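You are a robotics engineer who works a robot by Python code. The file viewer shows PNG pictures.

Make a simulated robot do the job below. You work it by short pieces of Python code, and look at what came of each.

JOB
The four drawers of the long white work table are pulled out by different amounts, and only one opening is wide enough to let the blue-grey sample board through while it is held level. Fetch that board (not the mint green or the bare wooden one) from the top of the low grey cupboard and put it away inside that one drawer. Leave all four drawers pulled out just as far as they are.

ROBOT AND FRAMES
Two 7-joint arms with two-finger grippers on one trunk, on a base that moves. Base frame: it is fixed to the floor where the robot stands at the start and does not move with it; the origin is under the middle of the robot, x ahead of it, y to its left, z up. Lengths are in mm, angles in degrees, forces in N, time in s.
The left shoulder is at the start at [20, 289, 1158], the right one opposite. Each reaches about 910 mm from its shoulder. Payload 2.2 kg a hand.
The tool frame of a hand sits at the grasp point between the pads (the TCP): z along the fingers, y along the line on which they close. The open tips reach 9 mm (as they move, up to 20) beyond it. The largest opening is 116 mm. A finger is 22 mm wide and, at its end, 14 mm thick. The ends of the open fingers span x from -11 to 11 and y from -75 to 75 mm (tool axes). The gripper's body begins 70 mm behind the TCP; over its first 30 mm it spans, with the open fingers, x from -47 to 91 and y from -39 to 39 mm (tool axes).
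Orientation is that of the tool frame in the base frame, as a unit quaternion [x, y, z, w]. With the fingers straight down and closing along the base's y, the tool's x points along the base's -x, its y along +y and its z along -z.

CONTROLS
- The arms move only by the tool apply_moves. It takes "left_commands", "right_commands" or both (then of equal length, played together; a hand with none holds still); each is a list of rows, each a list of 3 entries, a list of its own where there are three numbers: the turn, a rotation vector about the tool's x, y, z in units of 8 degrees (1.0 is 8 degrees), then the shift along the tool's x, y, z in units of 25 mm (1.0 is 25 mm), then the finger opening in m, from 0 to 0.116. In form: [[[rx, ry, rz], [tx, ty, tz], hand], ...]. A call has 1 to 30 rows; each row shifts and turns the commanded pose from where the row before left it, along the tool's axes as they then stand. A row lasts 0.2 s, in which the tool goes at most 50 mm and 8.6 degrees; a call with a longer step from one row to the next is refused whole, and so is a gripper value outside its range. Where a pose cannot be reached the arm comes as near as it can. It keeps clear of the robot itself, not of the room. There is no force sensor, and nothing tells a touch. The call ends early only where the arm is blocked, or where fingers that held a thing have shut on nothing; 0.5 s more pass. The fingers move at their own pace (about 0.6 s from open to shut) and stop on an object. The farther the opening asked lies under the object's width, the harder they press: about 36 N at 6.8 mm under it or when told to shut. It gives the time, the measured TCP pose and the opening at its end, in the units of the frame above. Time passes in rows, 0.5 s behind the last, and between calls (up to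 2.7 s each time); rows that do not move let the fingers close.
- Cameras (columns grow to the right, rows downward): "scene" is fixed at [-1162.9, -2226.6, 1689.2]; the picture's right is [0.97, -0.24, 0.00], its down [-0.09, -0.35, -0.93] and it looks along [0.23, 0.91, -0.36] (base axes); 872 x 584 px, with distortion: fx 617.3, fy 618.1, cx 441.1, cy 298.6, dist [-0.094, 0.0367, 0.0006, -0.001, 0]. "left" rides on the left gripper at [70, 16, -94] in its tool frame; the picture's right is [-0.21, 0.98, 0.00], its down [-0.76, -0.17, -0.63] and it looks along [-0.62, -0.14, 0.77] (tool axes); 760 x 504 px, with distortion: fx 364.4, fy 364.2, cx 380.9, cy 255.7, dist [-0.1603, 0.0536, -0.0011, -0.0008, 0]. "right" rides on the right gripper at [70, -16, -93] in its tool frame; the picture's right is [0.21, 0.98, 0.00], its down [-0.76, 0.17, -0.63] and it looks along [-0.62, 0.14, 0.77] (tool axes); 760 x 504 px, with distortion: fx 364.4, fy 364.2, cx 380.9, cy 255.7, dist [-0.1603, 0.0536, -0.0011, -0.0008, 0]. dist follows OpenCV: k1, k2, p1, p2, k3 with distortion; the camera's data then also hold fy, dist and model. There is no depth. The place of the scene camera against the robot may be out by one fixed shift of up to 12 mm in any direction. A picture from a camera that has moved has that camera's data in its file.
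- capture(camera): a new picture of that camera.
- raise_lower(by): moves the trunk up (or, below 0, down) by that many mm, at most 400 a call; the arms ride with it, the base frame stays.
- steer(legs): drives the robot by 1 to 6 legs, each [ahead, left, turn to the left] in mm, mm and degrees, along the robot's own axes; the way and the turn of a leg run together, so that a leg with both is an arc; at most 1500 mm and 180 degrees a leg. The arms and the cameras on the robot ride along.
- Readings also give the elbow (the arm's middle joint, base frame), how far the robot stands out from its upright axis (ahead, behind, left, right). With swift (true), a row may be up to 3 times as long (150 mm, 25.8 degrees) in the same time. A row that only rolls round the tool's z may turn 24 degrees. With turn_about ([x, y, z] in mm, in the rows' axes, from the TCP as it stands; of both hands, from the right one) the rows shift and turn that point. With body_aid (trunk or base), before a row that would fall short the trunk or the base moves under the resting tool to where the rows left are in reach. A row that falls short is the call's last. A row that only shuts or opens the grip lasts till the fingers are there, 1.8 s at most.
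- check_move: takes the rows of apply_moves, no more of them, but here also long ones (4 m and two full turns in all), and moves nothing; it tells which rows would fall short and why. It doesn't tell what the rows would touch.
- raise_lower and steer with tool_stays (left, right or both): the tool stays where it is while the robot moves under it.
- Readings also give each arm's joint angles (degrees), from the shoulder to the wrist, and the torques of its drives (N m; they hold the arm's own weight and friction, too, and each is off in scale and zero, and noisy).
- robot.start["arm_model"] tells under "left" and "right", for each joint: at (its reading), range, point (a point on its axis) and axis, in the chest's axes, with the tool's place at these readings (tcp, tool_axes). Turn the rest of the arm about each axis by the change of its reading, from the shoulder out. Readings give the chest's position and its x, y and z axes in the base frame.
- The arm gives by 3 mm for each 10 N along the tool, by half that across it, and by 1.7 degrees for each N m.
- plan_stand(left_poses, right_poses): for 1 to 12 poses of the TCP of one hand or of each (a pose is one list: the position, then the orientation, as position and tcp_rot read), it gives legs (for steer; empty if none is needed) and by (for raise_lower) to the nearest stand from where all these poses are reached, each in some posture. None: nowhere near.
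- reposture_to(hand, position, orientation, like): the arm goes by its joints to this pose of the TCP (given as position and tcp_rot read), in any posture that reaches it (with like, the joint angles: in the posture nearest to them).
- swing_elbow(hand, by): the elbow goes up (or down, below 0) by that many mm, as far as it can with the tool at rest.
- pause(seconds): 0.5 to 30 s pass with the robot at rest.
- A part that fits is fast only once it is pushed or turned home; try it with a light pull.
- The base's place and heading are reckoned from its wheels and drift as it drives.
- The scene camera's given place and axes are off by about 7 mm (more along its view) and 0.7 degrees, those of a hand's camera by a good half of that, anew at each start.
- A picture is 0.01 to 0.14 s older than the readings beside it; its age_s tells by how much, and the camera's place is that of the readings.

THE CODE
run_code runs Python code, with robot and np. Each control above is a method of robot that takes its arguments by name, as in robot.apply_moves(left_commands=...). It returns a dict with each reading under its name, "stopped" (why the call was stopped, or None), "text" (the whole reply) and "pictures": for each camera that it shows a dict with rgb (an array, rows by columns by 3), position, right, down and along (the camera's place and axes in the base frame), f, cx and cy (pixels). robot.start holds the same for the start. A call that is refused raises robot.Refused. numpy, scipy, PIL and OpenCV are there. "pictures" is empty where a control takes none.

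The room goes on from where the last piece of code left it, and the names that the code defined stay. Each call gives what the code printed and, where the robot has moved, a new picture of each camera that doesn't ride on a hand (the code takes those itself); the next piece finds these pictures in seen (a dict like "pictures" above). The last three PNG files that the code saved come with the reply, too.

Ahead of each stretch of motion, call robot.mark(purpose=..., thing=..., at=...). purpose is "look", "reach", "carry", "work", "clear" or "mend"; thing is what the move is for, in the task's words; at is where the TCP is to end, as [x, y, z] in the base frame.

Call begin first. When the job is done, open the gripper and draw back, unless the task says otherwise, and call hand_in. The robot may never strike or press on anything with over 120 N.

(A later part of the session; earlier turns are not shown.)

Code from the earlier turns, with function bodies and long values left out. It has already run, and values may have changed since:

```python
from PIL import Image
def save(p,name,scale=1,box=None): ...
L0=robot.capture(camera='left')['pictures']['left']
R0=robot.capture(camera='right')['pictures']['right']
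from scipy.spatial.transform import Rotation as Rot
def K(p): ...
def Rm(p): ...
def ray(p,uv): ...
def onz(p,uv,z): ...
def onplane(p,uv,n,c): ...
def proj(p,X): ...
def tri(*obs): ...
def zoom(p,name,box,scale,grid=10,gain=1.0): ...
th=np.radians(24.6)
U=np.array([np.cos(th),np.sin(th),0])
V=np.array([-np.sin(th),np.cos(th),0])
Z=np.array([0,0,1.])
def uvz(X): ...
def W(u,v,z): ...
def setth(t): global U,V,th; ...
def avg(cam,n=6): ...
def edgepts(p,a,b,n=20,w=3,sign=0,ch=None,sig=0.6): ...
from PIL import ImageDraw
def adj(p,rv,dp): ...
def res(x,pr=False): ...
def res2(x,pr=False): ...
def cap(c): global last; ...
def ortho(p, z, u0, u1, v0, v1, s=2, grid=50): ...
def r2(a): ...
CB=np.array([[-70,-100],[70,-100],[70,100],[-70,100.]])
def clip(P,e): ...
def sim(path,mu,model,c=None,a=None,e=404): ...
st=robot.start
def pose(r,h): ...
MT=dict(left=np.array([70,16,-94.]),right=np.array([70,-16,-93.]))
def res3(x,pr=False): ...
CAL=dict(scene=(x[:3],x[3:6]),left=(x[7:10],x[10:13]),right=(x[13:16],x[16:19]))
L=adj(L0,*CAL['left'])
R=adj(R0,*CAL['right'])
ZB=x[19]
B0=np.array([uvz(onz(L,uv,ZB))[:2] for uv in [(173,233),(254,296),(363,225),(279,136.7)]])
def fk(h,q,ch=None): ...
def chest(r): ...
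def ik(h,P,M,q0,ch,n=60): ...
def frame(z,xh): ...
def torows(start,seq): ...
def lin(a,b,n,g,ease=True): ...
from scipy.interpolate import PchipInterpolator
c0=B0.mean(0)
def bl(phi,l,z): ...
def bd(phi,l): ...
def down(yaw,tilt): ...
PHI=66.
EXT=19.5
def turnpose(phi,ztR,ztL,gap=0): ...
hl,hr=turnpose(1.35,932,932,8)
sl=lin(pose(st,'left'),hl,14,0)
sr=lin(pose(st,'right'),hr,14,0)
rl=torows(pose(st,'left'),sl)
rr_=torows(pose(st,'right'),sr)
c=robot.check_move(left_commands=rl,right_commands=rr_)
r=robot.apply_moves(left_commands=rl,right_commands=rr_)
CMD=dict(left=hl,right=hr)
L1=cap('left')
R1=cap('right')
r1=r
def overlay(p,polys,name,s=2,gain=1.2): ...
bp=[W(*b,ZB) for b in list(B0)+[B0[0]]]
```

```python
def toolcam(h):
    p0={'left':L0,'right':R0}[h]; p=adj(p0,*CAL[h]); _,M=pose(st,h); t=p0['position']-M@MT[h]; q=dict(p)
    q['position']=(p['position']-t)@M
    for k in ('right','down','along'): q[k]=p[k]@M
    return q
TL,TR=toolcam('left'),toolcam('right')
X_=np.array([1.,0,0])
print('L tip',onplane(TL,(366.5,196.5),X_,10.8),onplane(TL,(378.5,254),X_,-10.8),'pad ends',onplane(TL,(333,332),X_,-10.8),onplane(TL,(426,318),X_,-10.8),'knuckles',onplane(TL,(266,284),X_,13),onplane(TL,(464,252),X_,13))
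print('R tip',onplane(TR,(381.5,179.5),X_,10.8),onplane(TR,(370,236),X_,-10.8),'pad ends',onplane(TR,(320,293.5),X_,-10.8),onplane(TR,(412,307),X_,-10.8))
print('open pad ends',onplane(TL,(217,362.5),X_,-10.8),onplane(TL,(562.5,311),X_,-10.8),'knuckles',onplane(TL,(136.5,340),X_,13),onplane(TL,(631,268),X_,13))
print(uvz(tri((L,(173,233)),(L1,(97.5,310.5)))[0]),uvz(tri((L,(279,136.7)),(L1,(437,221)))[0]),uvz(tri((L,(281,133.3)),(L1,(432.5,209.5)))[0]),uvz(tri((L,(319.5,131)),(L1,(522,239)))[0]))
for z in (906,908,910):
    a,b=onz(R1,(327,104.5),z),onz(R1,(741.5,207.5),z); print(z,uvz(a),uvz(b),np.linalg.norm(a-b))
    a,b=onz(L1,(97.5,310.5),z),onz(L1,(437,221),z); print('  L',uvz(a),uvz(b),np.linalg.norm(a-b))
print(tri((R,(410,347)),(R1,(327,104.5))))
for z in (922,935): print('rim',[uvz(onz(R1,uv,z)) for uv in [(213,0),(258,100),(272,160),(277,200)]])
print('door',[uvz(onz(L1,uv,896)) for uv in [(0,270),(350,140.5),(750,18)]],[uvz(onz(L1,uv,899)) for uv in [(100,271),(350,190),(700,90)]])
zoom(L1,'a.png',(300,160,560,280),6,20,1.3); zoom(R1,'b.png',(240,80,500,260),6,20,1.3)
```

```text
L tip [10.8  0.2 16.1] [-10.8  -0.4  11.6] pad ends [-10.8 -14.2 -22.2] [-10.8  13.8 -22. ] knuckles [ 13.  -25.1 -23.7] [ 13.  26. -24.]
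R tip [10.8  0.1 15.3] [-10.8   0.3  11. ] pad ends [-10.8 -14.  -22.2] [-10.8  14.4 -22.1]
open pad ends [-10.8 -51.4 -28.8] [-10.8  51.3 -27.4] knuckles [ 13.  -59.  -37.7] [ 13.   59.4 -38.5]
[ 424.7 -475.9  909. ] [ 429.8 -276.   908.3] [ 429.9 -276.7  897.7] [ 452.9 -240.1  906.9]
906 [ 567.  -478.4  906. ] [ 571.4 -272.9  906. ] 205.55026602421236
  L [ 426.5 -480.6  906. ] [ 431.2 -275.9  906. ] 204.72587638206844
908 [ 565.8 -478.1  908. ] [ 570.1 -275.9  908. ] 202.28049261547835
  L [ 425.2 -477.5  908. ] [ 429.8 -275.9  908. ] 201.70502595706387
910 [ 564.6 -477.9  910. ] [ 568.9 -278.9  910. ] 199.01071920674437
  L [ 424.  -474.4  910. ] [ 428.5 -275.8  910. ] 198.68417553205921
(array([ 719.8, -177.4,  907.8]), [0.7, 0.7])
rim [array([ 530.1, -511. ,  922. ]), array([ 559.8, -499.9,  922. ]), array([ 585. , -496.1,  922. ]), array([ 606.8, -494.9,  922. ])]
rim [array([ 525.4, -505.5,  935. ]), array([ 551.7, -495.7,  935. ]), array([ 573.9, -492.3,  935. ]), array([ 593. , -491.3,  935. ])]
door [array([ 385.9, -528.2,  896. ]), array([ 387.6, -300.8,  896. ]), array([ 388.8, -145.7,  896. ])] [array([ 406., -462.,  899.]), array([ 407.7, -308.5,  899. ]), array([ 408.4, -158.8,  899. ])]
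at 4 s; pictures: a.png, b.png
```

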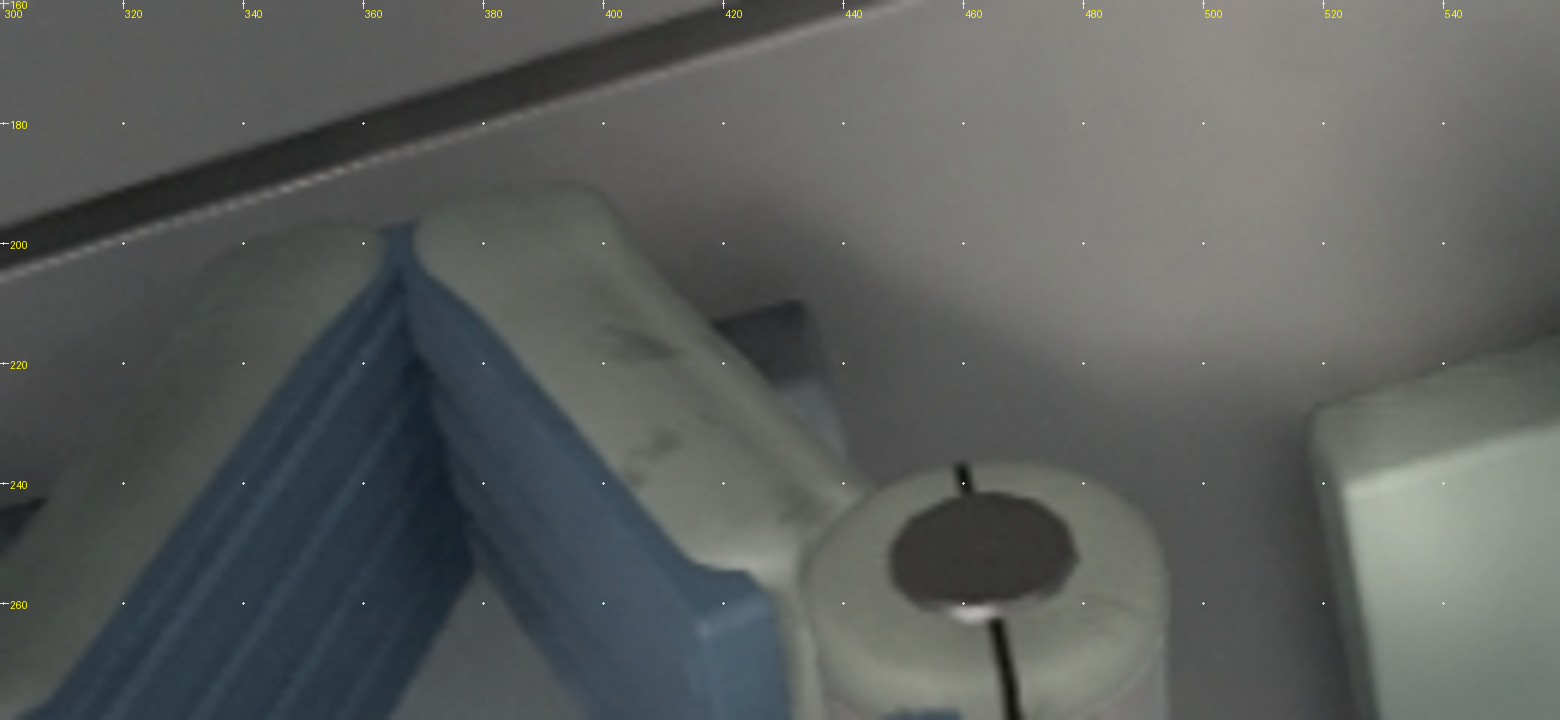

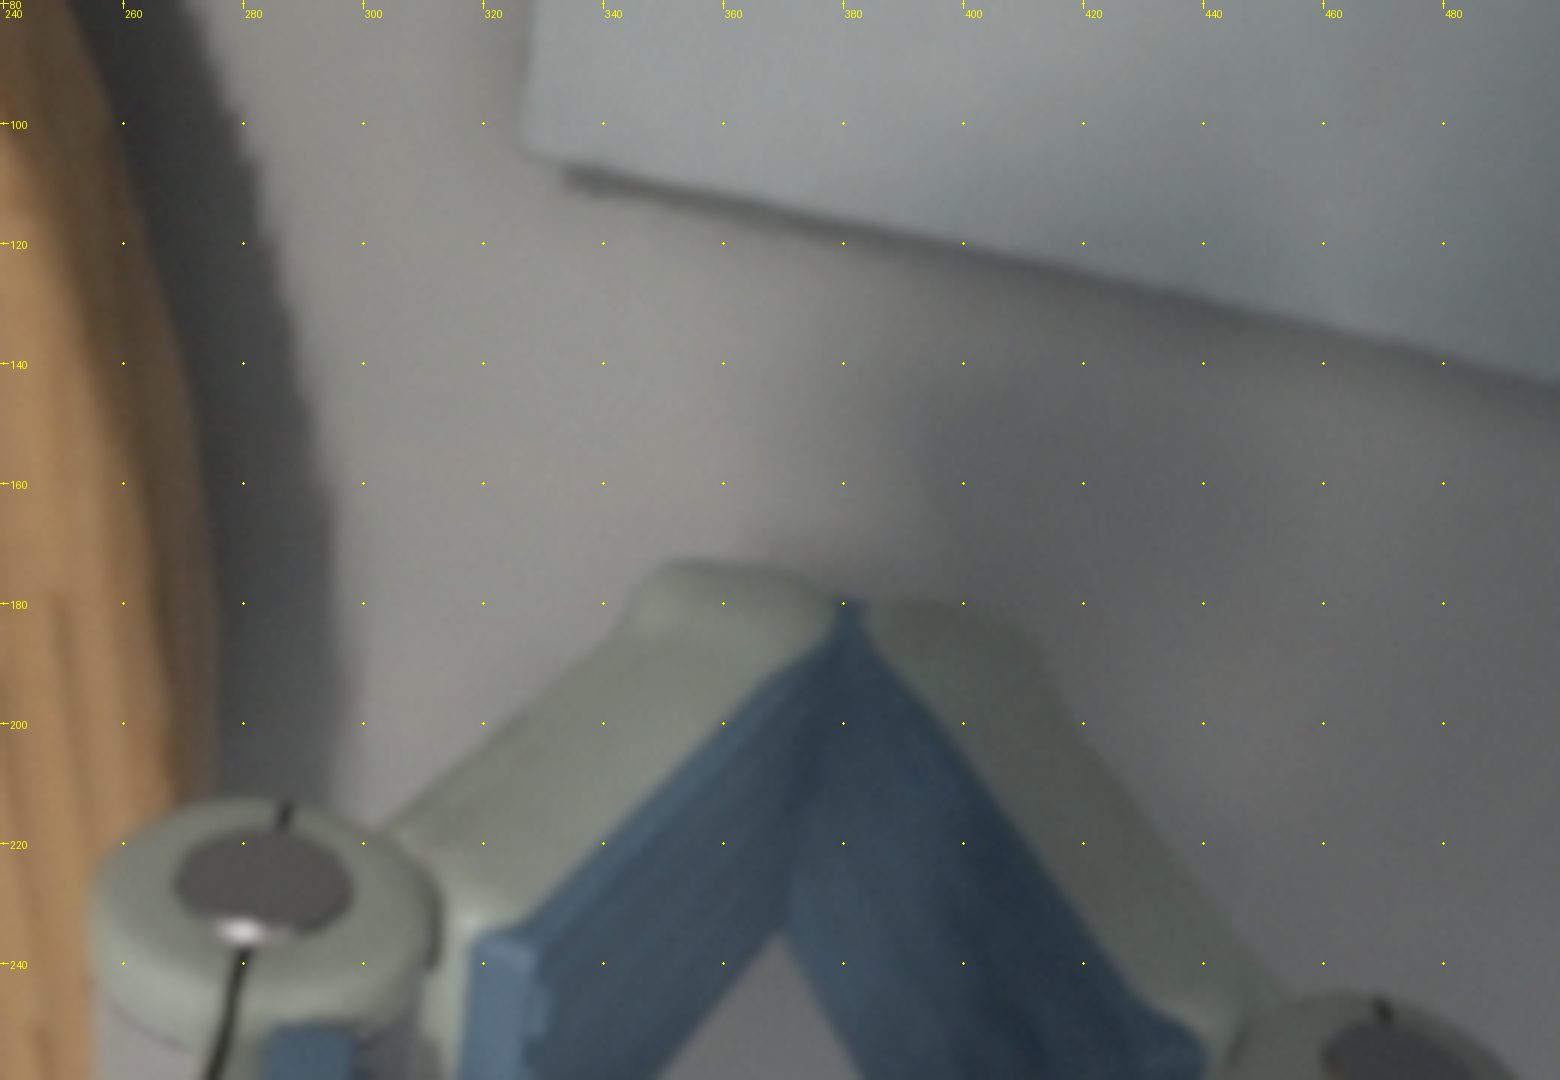

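```python
def est(r,h,p):
    t,M=pose(r,h); return (0.5*t+0.5*(p['raw']['position']-M@MT[h]),M)
def turnpose(phi,gap=0):
    s=(phi-1.35)/(PHI-1.35); by=np.degrees(th)-phi
    yR=25-45*s; yL=20-50*s; dR=np.radians(abs(yR-by)); dL=np.radians(abs(yL-by))
    rr=lambda d:6.5*np.cos(d)+9*np.sin(d)+4
    MR=down(yR,14-10*s); ML=down(yL,0)
    return (bl(phi,(-69.7-rr(dL)-gap,78),900.2)-ML[:,2]*EXT,ML),(bl(phi,(69.7+rr(dR)+1+gap,-70),901.8-1.2*s)-MR[:,2]*EXT,MR)
aL=(est(r1,'left',L1)[0],CMD['left'][1]); aR=(est(r1,'right',R1)[0],CMD['right'][1])
gl,gr=turnpose(1.35,5)
sl=lin(aL,gl,4,0); sr=lin(aR,gr,4,0)
for phi in (1.35,4,8,12,16,20,23,25):
    a,b=turnpose(phi); sl.append((*a,0)); sr.append((*b,0))
    print(phi,uvz(a[0]),uvz(b[0]),np.linalg.norm(uvz(b[0])[:2]-[595,-645])-151)
rl=torows(aL,sl); rr_=torows(aR,sr)
c=robot.check_move(left_commands=rl,right_commands=rr_); print(c['text'])
if 'every row' in c['text']:
    robot.mark(purpose='work',thing='blue-grey sample board: slide and turn it until its short edge juts over the cupboard edge',at=turnpose(PHI)[1][0].round().tolist())
    r=robot.apply_moves(left_commands=rl,right_commands=rr_); print(r['text'])
    CMD=dict(left=sl[-1][:2],right=sr[-1][:2]); print(CMD['left'][0],CMD['right'][0])
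    L2=cap('left');R2=cap('right')
    bp=[bl(25,l,ZB) for l in list(CB)+[CB[0]]]
    overlay(L2,[bp],'a.png');overlay(R2,[bp],'b.png'); zoom(cap('scene'),'c.png',(660,185,800,295),10,10,1.5)
```

```text
1.35 [ 417.6 -297.9  919.7] [ 571.5 -449.6  920.7] 45.8269211268865
4 [ 415.4 -294.6  919.7] [ 562.3 -453.3  920.7] 43.46600222580321
8 [ 412.9 -290.1  919.7] [ 548.6 -458.8  920.7] 40.900994542783934
12 [ 411.6 -286.2  919.7] [ 535.4 -464.   920.7] 39.508849460409465
16 [ 411.4 -282.8  919.7] [ 522.8 -469.1  920.6] 39.181269023761615
20 [ 412.7 -280.1  919.7] [ 511.  -473.8  920.6] 39.739737459125564
23 [ 414.6 -278.4  919.7] [ 502.8 -477.1  920.6] 40.60118692995897
25 [ 416.2 -277.4  919.7] [ 497.6 -479.1  920.5] 41.324544071831156
every row is in reach
time: 7.7
left_position: [495.3, -63.8, 922.3]
left_tcp_rot: [-0.018, 1.0, 0.0, -0.001]
left_grip_width: 0.1
left_joint angles: [118.0, -12.7, 46.4, 76.7, -43.4, -55.9, 65.0]
left_joint torques: [22.68, 5.02, 5.73, -6.15, 0.03, -0.05, 0.0]
left_elbow: [339.3, 186.8, 1302.1]
right_position: [657.9, -208.8, 921.8]
right_tcp_rot: [-0.077, 0.993, 0.01, 0.09]
right_grip_width: 0.0
right_joint angles: [116.9, 11.3, 30.7, 72.7, -44.9, -46.3, 24.7]
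right_joint torques: [25.48, -0.78, 4.73, -6.45, -0.15, 0.33, -0.04]
right_elbow: [351.0, -341.4, 1295.5]
left joints allow a turn about the tool's z of: [250.0, -70.0]
right joints allow a turn about the tool's z of: [190.0, -200.0]
trunk travel left (down, up): [-302.0, 188.0]
robot x, y, heading: [-1.3, 0.3, -0.0]
stands out: [692.0, 293.0, 355.0, 424.0]
chest position: [6.3, -2.4, 1156.0]
chest axes: [[1.0, 0.0, -0.0051], [0.0, 1.0, 0.0017], [0.0051, -0.0017, 1.0]]
[496.2 -63.4 919.7] [ 658.8 -207.9  920.5]
at 8 s; pictures: scene, a.png, b.png, c.png
```

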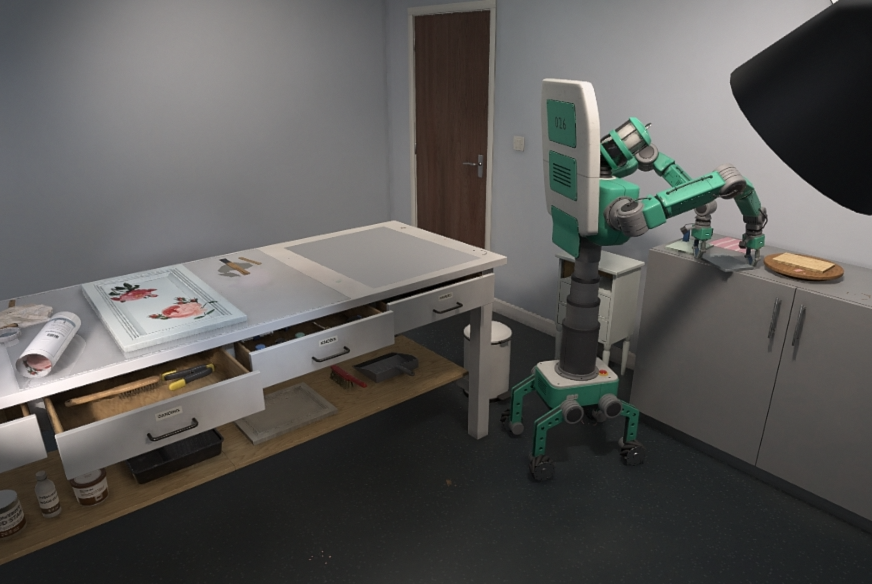

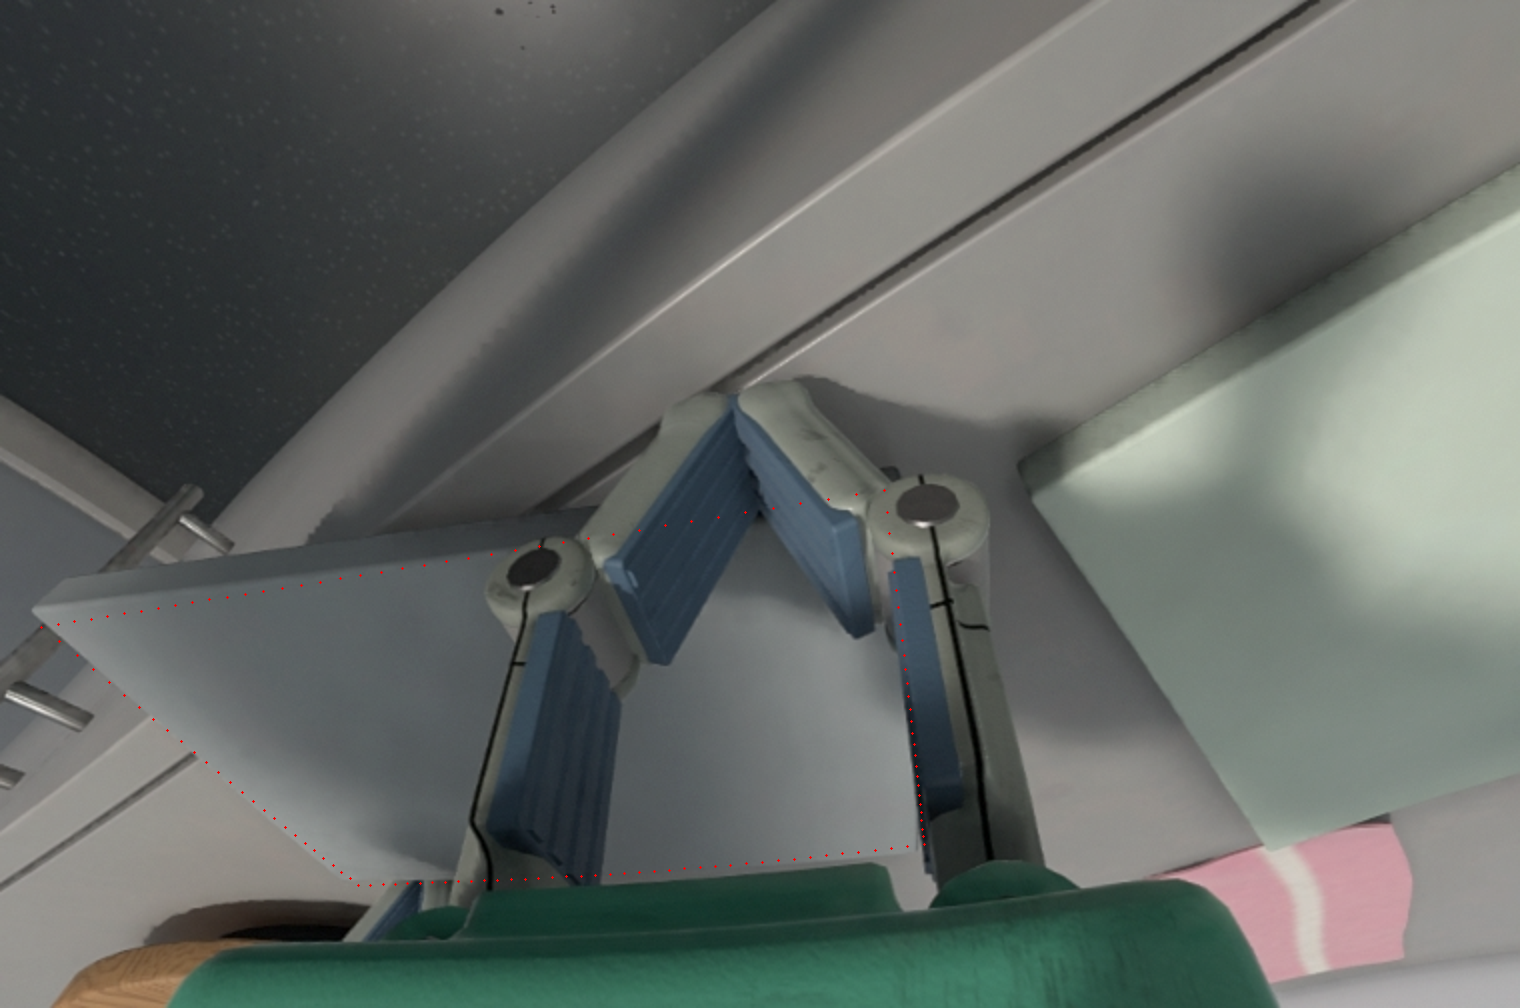

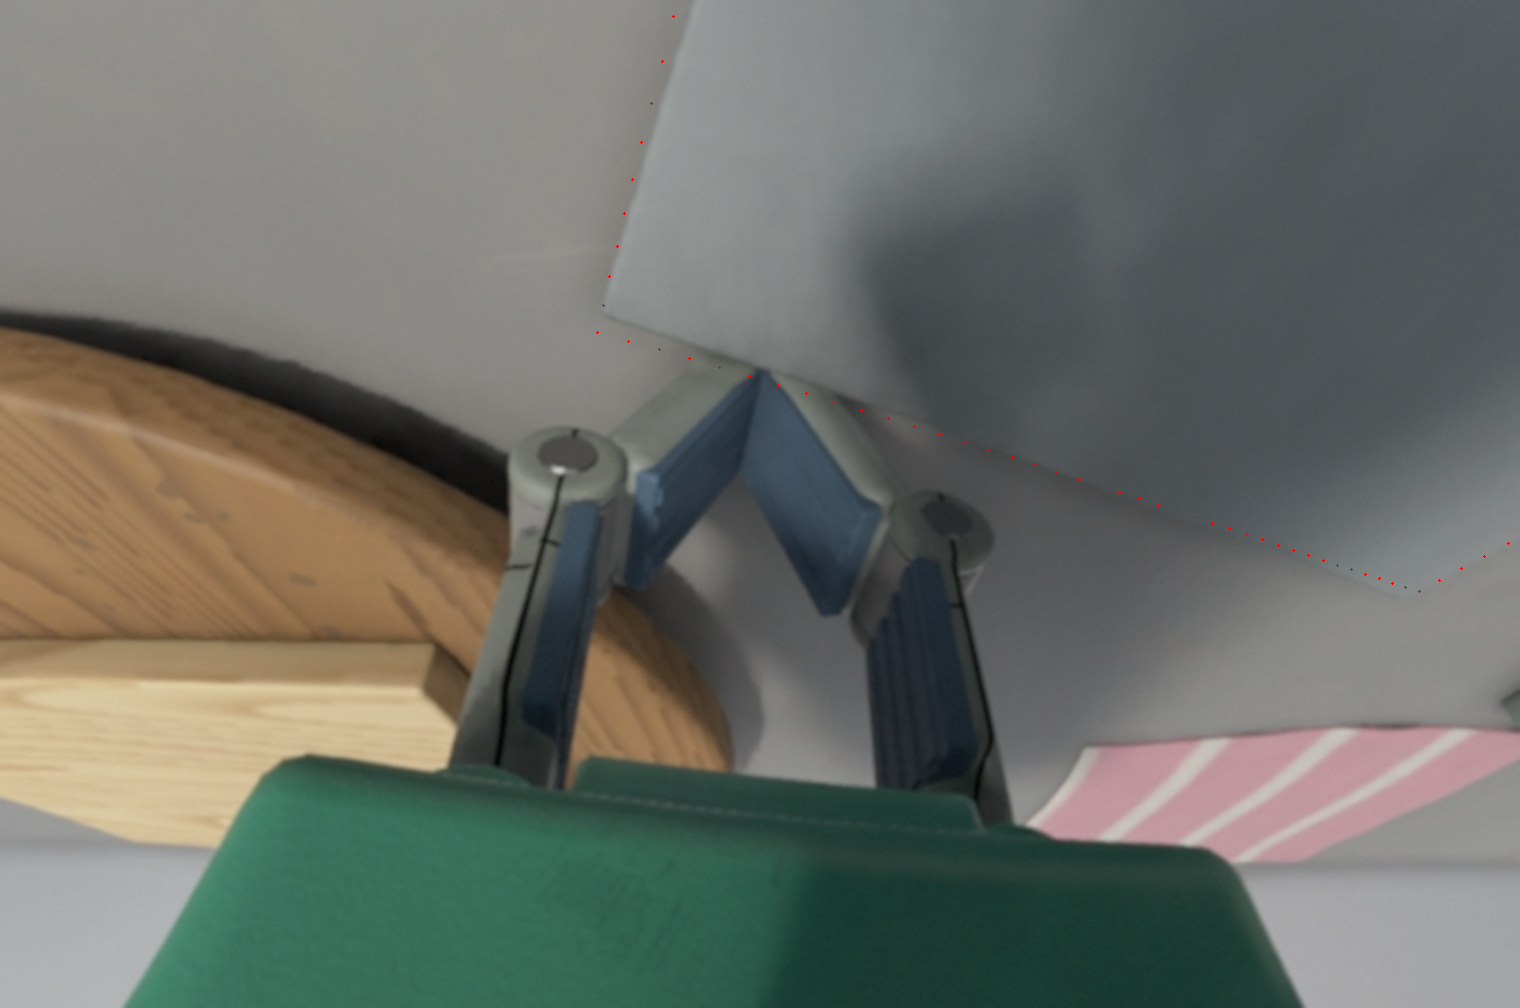

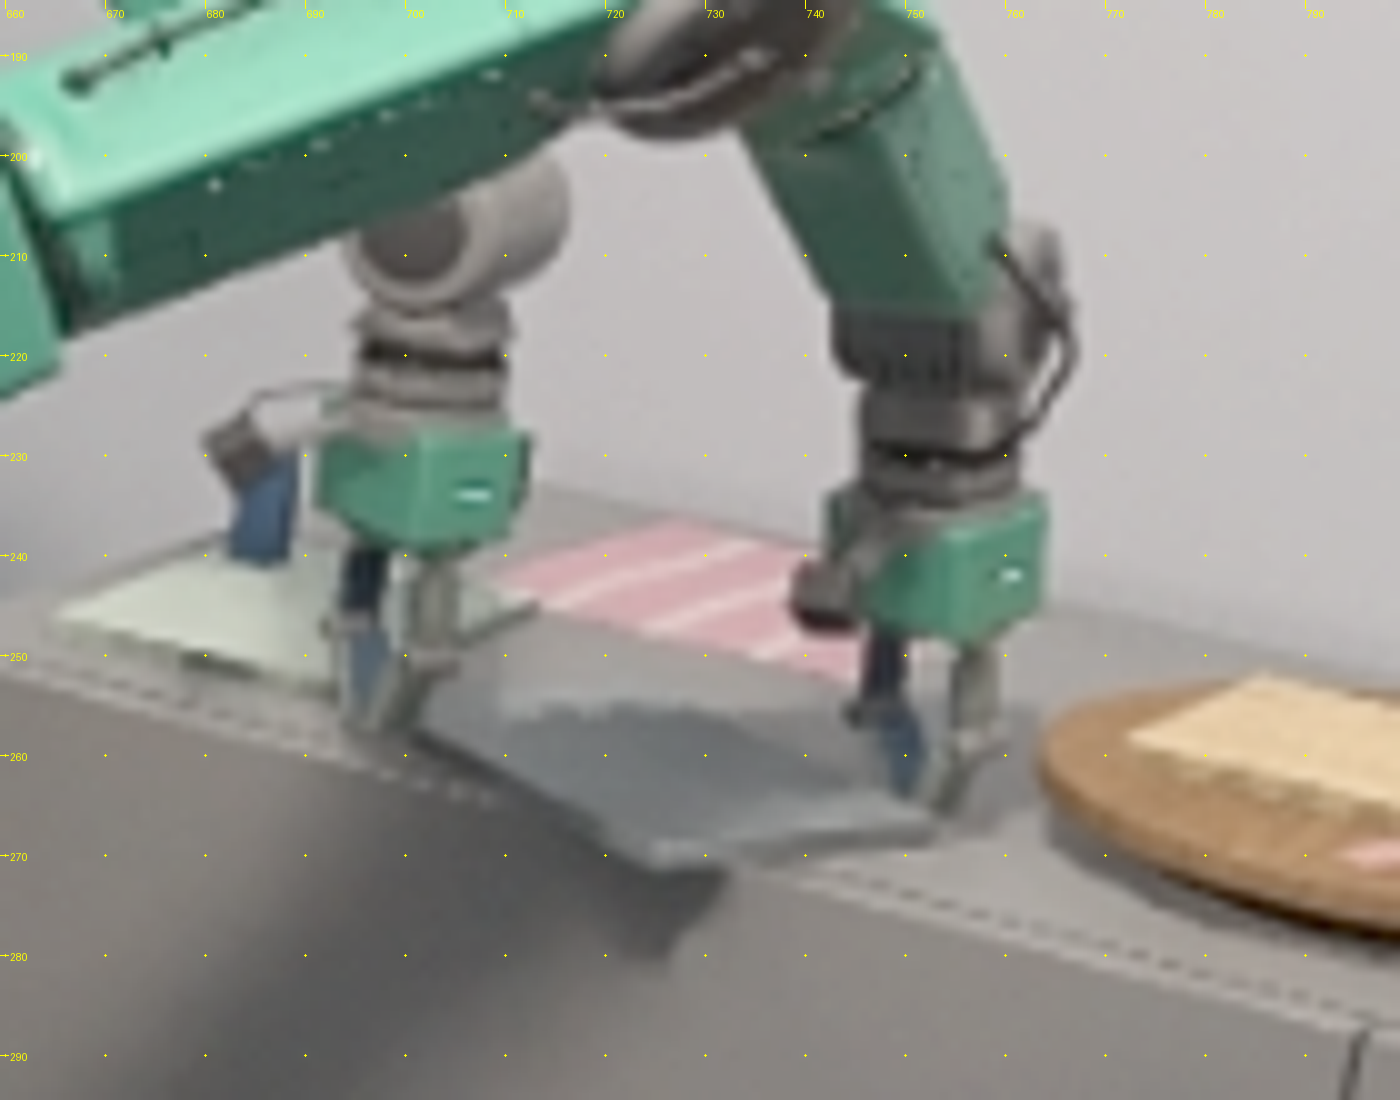

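```python
sl=[];sr=[]
for phi in (28,32,37,42,47,52,57,61,64,66):
    a,b=turnpose(phi); sl.append((*a,0)); sr.append((*b,0))
rl=torows(CMD['left'],sl); rr_=torows(CMD['right'],sr)
c=robot.check_move(left_commands=rl,right_commands=rr_); print(c['text'])
if 'every row' in c['text']:
    robot.mark(purpose='work',thing='blue-grey sample board: slide and turn it until its short edge juts over the cupboard edge',at=sr[-1][0].round().tolist())
    r=robot.apply_moves(left_commands=rl,right_commands=rr_); print(r['text'])
    CMD=dict(left=sl[-1][:2],right=sr[-1][:2]); print(CMD['left'][0],CMD['right'][0])
    L3=cap('left');R3=cap('right')
    bp=[bl(66,l,ZB) for l in list(CB)+[CB[0]]]
    overlay(L3,[bp],'a.png');overlay(R3,[bp],'b.png'); zoom(cap('scene'),'c.png',(660,185,800,295),10,10,1.5)
```

```text
every row is in reach
time: 10.1
left_position: [552.1, -45.3, 922.2]
left_tcp_rot: [0.258, 0.966, 0.0, -0.002]
left_grip_width: 0.1
left_joint angles: [110.3, -9.2, 50.5, 65.3, -49.9, -63.9, 27.7]
left_joint torques: [24.04, 3.19, 5.92, -6.67, -0.03, 0.02, -0.07]
left_elbow: [361.6, 202.6, 1262.0]
right_position: [581.8, -265.9, 920.1]
right_tcp_rot: [0.175, 0.984, -0.002, 0.036]
right_grip_width: 0.0
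right_joint angles: [126.3, 14.1, 20.9, 88.9, -40.1, -43.1, 51.4]
right_joint torques: [22.7, -1.79, 4.02, -5.65, 0.04, 0.09, -0.1]
right_elbow: [324.4, -364.5, 1343.7]
left joints allow a turn about the tool's z of: [200.0, -140.0]
right joints allow a turn about the tool's z of: [170.0, -240.0]
trunk travel left (down, up): [-302.0, 188.0]
robot x, y, heading: [-1.3, 0.3, -0.0]
stands out: [627.0, 293.0, 352.0, 441.0]
chest position: [6.4, -2.5, 1156.8]
chest axes: [[1.0, 0.0, -0.0052], [0.0, 1.0, 0.0018], [0.0052, -0.0019, 1.0]]
[551.7 -45.2 919.7] [ 583.5 -264.2  920.1]
at 10 s; pictures: scene, a.png, b.png, c.png
```

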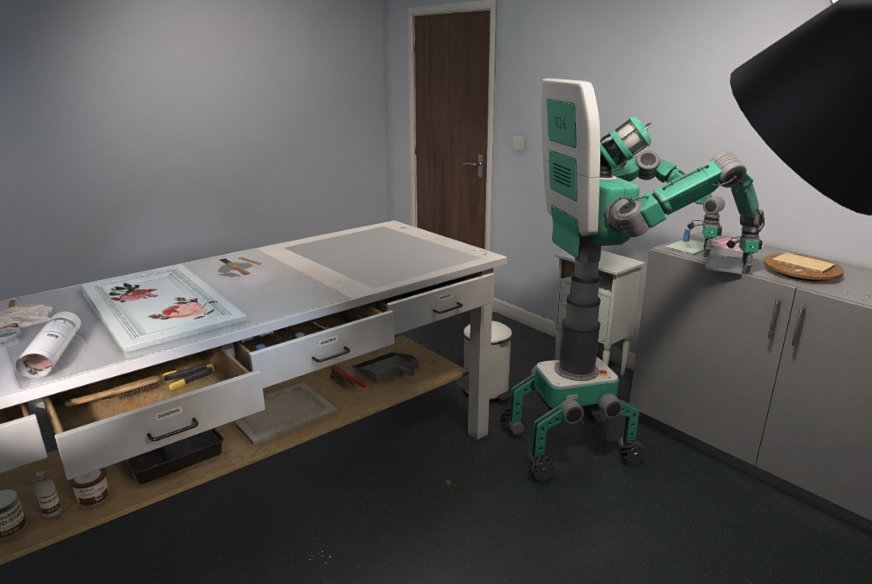

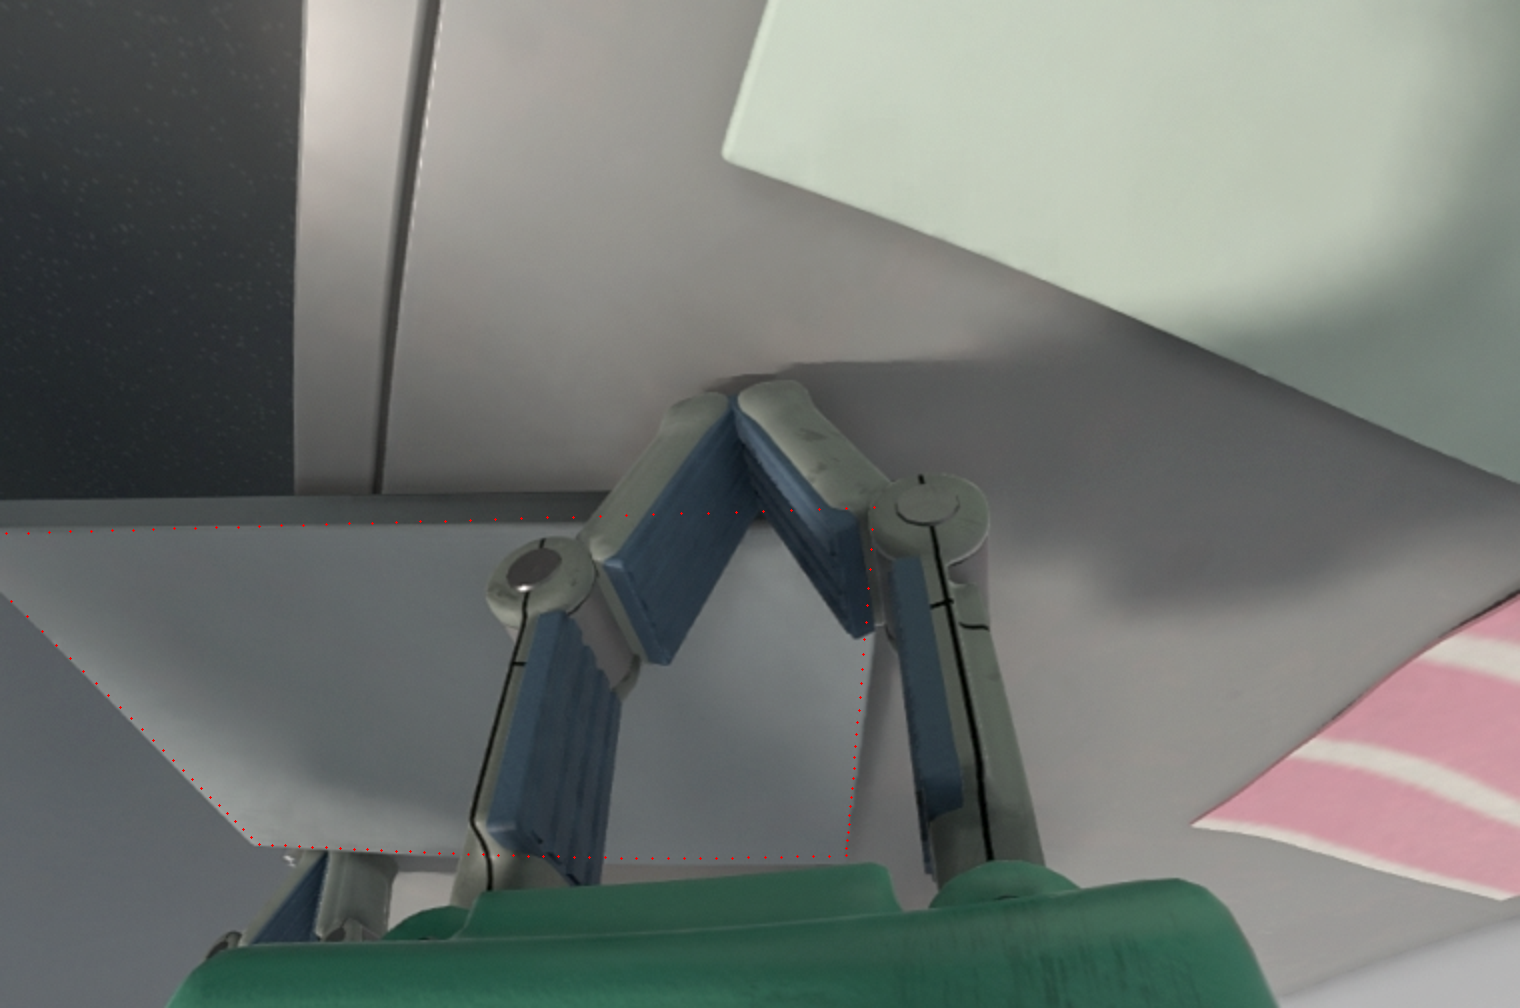

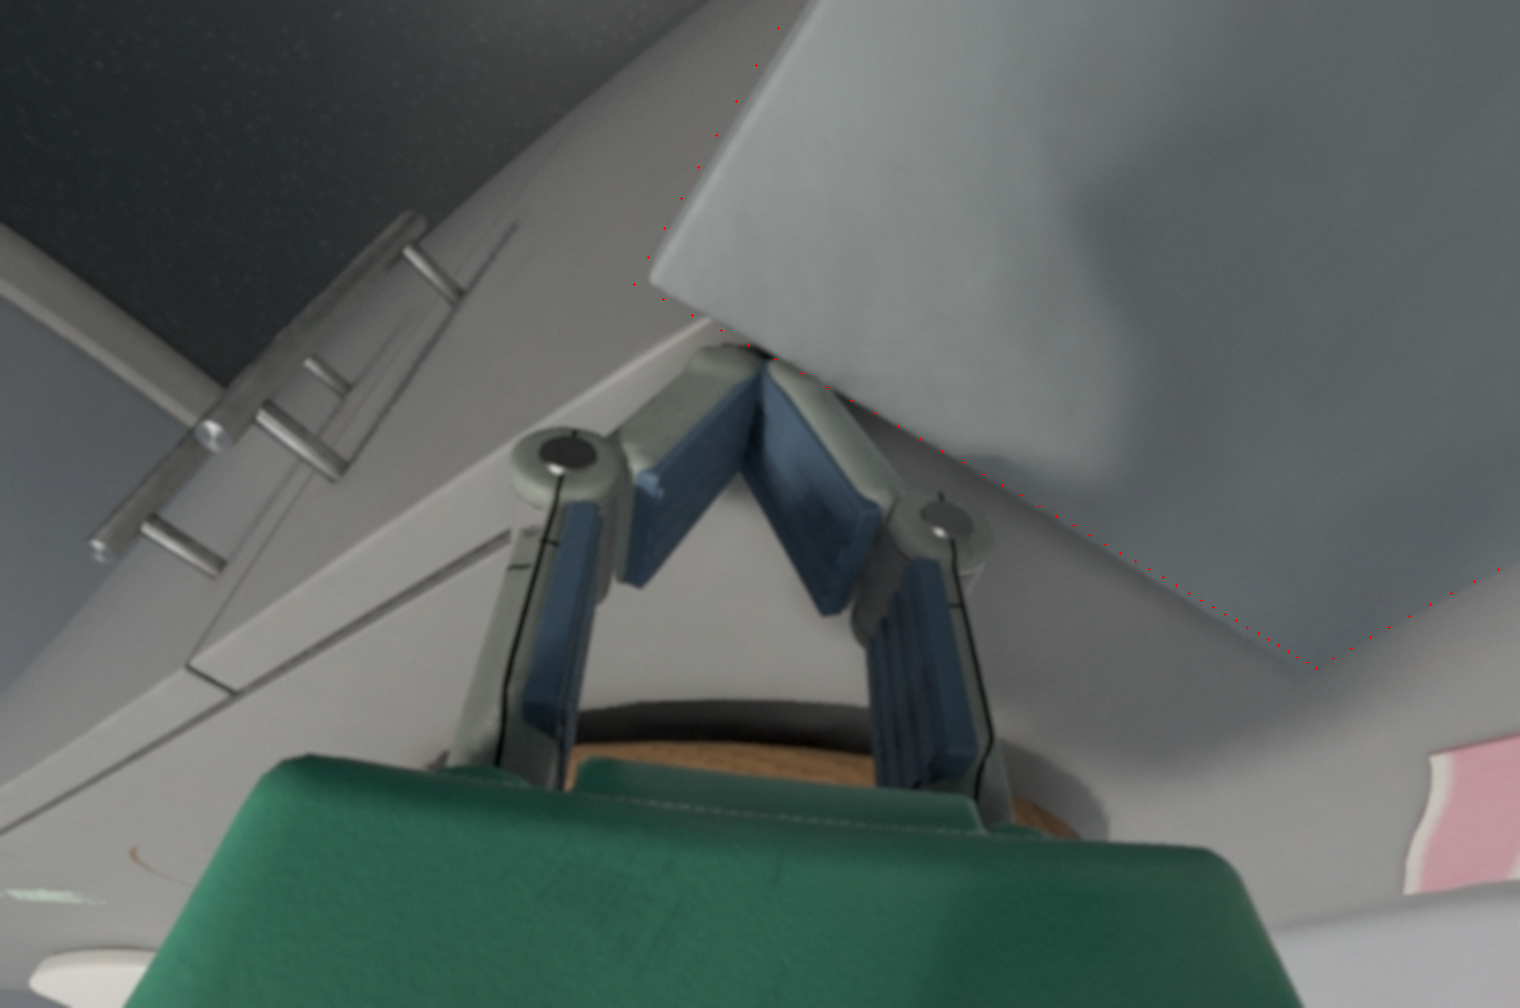

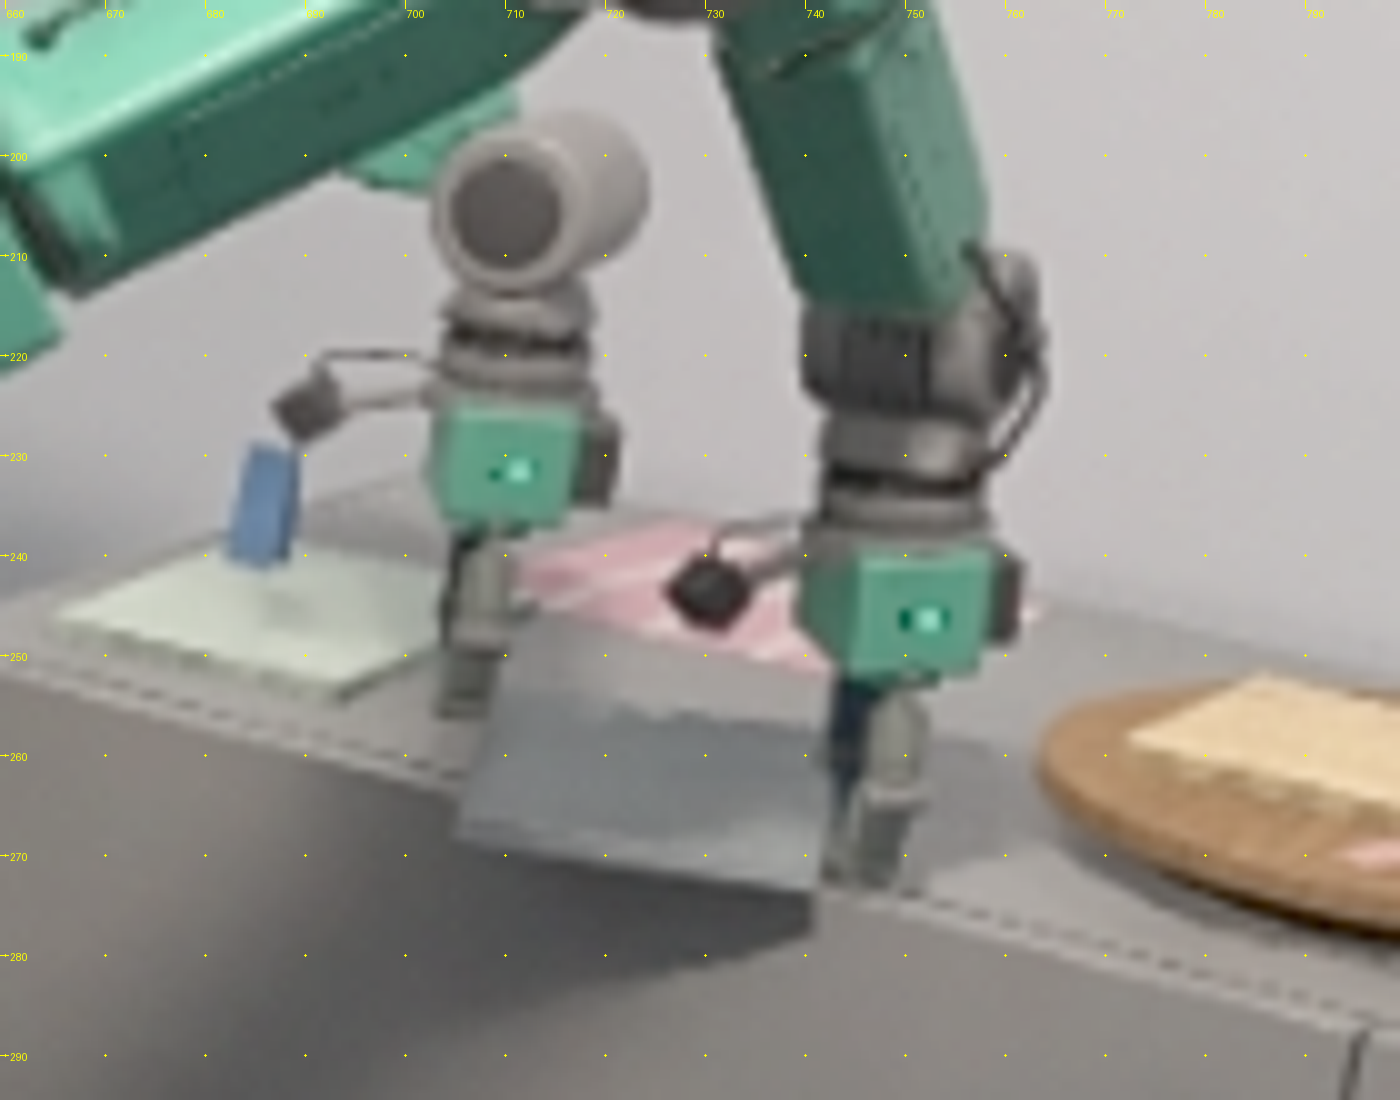

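```python
r3=r
a=uvz(onz(R3,(324.5,140.5),ZB))[:2]; b=uvz(onz(R3,(658,338),ZB))[:2]; print(a,b,np.linalg.norm(a-b))
a2=uvz(onz(L3,(127,422),ZB))[:2]; e1=uvz(onz(L3,(0,263.5),ZB))[:2]; e2=uvz(onz(L3,(280,260.5),ZB))[:2]; print(a2,e1,e2,np.degrees(np.arctan2(*(e2-e1))),np.degrees(np.arctan2(*(b-a))))
phiB=66.8; cB=(a+a2)/2-r2(-np.radians(phiB))@[70,-100]; print(cB)
def BL(l,z): q=cB+r2(-np.radians(phiB))@np.array(l,float); return W(q[0],q[1],z)
def gpose(y,up,z=904):
    M=frame(bd(phiB,(0,1))*np.cos(np.radians(up))+Z*np.sin(np.radians(up)),bd(phiB,(1,0))); return BL((-22,y),z)-16*M[:,2],M
def handpts(g):
    P=[[x_,y_,z_] for x_ in (-11,11) for y_ in (-g/2-14,-g/2,g/2,g/2+14) for z_ in (20,5)]
    P+=[[x_,y_,-25] for x_ in (-14,14) for y_ in (-36-g*.3,36+g*.3)]
    P+=[[x_,y_,z_] for x_ in (-47,0,35) for y_ in (-42,0,42) for z_ in (-70,-125)]+[[x_,y_,z_] for x_ in (55,92) for y_ in (-39,10) for z_ in (-80,-120)]
    P+=[[50*np.cos(t),50*np.sin(t),-207] for t in np.arange(0,6.28,.5)]
    return np.array(P,float)
def boxd(P,lo,hi): return np.linalg.norm(np.maximum(np.maximum(np.array(lo)-P,P-np.array(hi)),0),axis=1).min()
def clear_cup(P,M,g):
    Q=P+handpts(g)@M.T; q=np.stack([Q@U,Q@V,Q[:,2]],1); l=np.c_[(q[:,:2]-cB)@r2(-np.radians(phiB)),q[:,2]]
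    return round(boxd(q,[387,-1400,0],[900,-55,899])),round(boxd(l,[-70,-100,899],[70,100,909]))
from scipy.interpolate import CubicSpline
from scipy.spatial.transform import RotationSpline
pre=gpose(-125,8); P0,M0=CMD['right']; ch3=chest(r3)
print(np.degrees(Rot.from_matrix(M0.T@pre[1]).magnitude()))
N=25
away=bd(phiB,(1,0))
pp=PchipInterpolator([0,1,3,8,15,21,N],[P0,P0+4*away+5*Z,P0+9*away+36*Z-6*U,BL((70,-125),975),BL((20,-165),955),BL((-15,-158),915),pre[0]])
rv=Rot.from_matrix(M0.T@pre[1]).as_rotvec()
ss=np.r_[0,0,.4,.8,np.ones(N-5),.7,.35]; ss=np.cumsum(ss)/ss.sum()
q=r3['right_joint angles']; sr=[]
for i in range(1,N+1):
    M=M0@Rot.from_rotvec(rv*ss[i]).as_matrix(); g=0 if i<8 else 40; P=pp(i); sr.append((P,M,g))
    q,e=ik('right',P,M,q,ch3); print(i,uvz(P),clear_cup(P,M,g),q.round(),round(e),fk('right',q,ch3)[2][3].round(),M[:,2])
rows=torows(CMD['right'],sr); print(max(np.linalg.norm(x_[0])*8 for x_ in rows))
print(robot.check_move(right_commands=rows)['text'])
```

```text
[ 374.2 -494.4] [ 561.1 -415.4] 202.83245539201926
[ 371.5 -498.1] [ 329.6 -361. ] [ 445.4 -312.4] 67.21795528650462 67.09343039873663
[ 437.2 -392.5]
163.6670067845791
1 [ 406.8 -499.8  925.1] (5, 3) [126.  14.  21.  87. -40. -45.  50.] 0 [ 329. -367. 1341.] [ 0.1 -0.  -1. ]
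2 [ 405.2 -502.   940.7] (20, 11) [128.  14.  21.  89. -41. -44.  50.] 0 [ 321. -367. 1354.] [ 0.1 -0.  -1. ]
3 [ 402.8 -504.4  956.1] (35, 26) [132.  13.  19.  93. -45. -40.  50.] 0 [ 309. -361. 1373.] [ 0.2 -0.1 -1. ]
4 [ 396.8 -506.9  962.3] (40, 31) [135.  11.  16.  98. -50. -33.  52.] 0 [ 298. -348. 1391.] [ 0.3 -0.1 -1. ]
5 [ 386.1 -508.8  967.5] (45, 35) [139.   7.  11. 105. -56. -25.  56.] 0 [ 284. -326. 1410.] [ 0.3 -0.1 -0.9]
6 [ 373.1 -509.7  971.5] (49, 38) [142.  -1.   4. 111. -63. -13.  63.] 0 [ 270. -281. 1427.] [ 0.4 -0.1 -0.9]
7 [ 360.2 -508.9  974.1] (55, 41) [143. -20. -10. 117. -65.   9.  71.] 0 [ 255. -170. 1414.] [ 0.5 -0.2 -0.8]
8 [ 349.9 -506.1  975. ] (52, 36) [143. -23. -11. 122. -34.  17.  37.] 0 [ 249. -152. 1410.] [ 0.6 -0.1 -0.8]
9 [ 341.2 -501.7  974.4] (55, 35) [143. -22. -10. 127. -16.  25.  15.] 0 [ 250. -155. 1411.] [ 0.7 -0.1 -0.7]
10 [ 332.1 -497.   972.7] (60, 36) [142. -23. -10. 132. -10.  36.   5.] 0 [ 255. -152. 1405.] [ 0.7 -0.1 -0.7]
11 [ 322.8 -492.2  970.1] (63, 38) [140. -22. -10. 135.  -7.  47.  -3.] 0 [ 265. -156. 1397.] [ 0.8 -0.1 -0.6]
12 [ 313.9 -487.5  966.8] (67, 40) [136. -23. -12. 138.  -6.  59.  -8.] 0 [ 278. -152. 1381.] [ 0.9 -0.  -0.5]
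13 [ 305.8 -483.   963.1] (71, 41) [132. -23. -14. 140.  -5.  70. -13.] 0 [ 295. -155. 1362.] [ 0.9  0.  -0.4]
14 [ 298.8 -479.1  959.1] (75, 41) [127. -23. -16. 141.  -6.  81. -16.] 0 [ 312. -155. 1336.] [ 0.9  0.1 -0.4]
15 [ 293.4 -475.9  955. ] (78, 41) [121. -23. -19. 141.  -6.  92. -20.] 0 [ 329. -158. 1308.] [ 0.9  0.1 -0.3]
16 [ 289.5 -471.9  949.8] (80, 41) [116. -22. -22. 140.  -7. 101. -24.] 0 [ 343. -161. 1279.] [ 1.   0.2 -0.2]
17 [ 286.7 -466.1  943. ] (81, 39) [110. -22. -24. 138.  -8. 110. -28.] 0 [ 354. -163. 1249.] [ 1.   0.3 -0.2]
18 [ 284.9 -459.3  935.2] (82, 38) [109. -13. -20. 136. -17. 115. -44.] 0 [ 370. -217. 1246.] [ 0.9  0.3 -0.1]
19 [ 284.2 -452.3  927.4] (83, 36) [109.  -1. -15. 133. -31. 115. -63.] 0 [ 377. -292. 1247.] [ 0.9  0.4 -0. ]
20 [ 284.6 -445.9  920.4] (82, 35) [107.   5. -13. 130. -40. 115. -74.] 0 [ 378. -327. 1235.] [0.9 0.5 0. ]
21 [ 286.1 -440.9  915. ] (79, 33) [105.   7. -13. 126. -47. 115. -82.] 0 [ 378. -341. 1224.] [0.8 0.5 0.1]
22 [ 288.3 -437.   910.9] (75, 31) [104.   8. -13. 123. -54. 115. -87.] 0 [ 379. -348. 1215.] [0.8 0.6 0.1]
23 [ 291.1 -433.5  907.2] (71, 28) [103.   9. -13. 119. -59. 115. -92.] 0 [ 379. -351. 1208.] [0.7 0.7 0.1]
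24 [ 294.6 -430.3  904.1] (66, 26) [102.   8. -14. 116. -62. 115. -95.] 0 [ 380. -349. 1203.] [0.7 0.7 0.1]
25 [ 299.1 -427.7  901.8] (61, 23) [102.   8. -14. 115. -63. 115. -96.] 0 [ 381. -344. 1200.] [0.6 0.8 0.1]
7.355820529644027
right hand would fall short: row 13, 14, 15, 16, 17, 18, 19, 20, 21, 22, 23, 24, 25 (row 13: joint 5 at its end (1 is at the shoulder); short by 10.0 mm and 7.0 degrees; another posture of the arm reaches the last pose; with body_aid the robot looks for a place from which the rows are in reach)
at 10 s; pictures: scene
```

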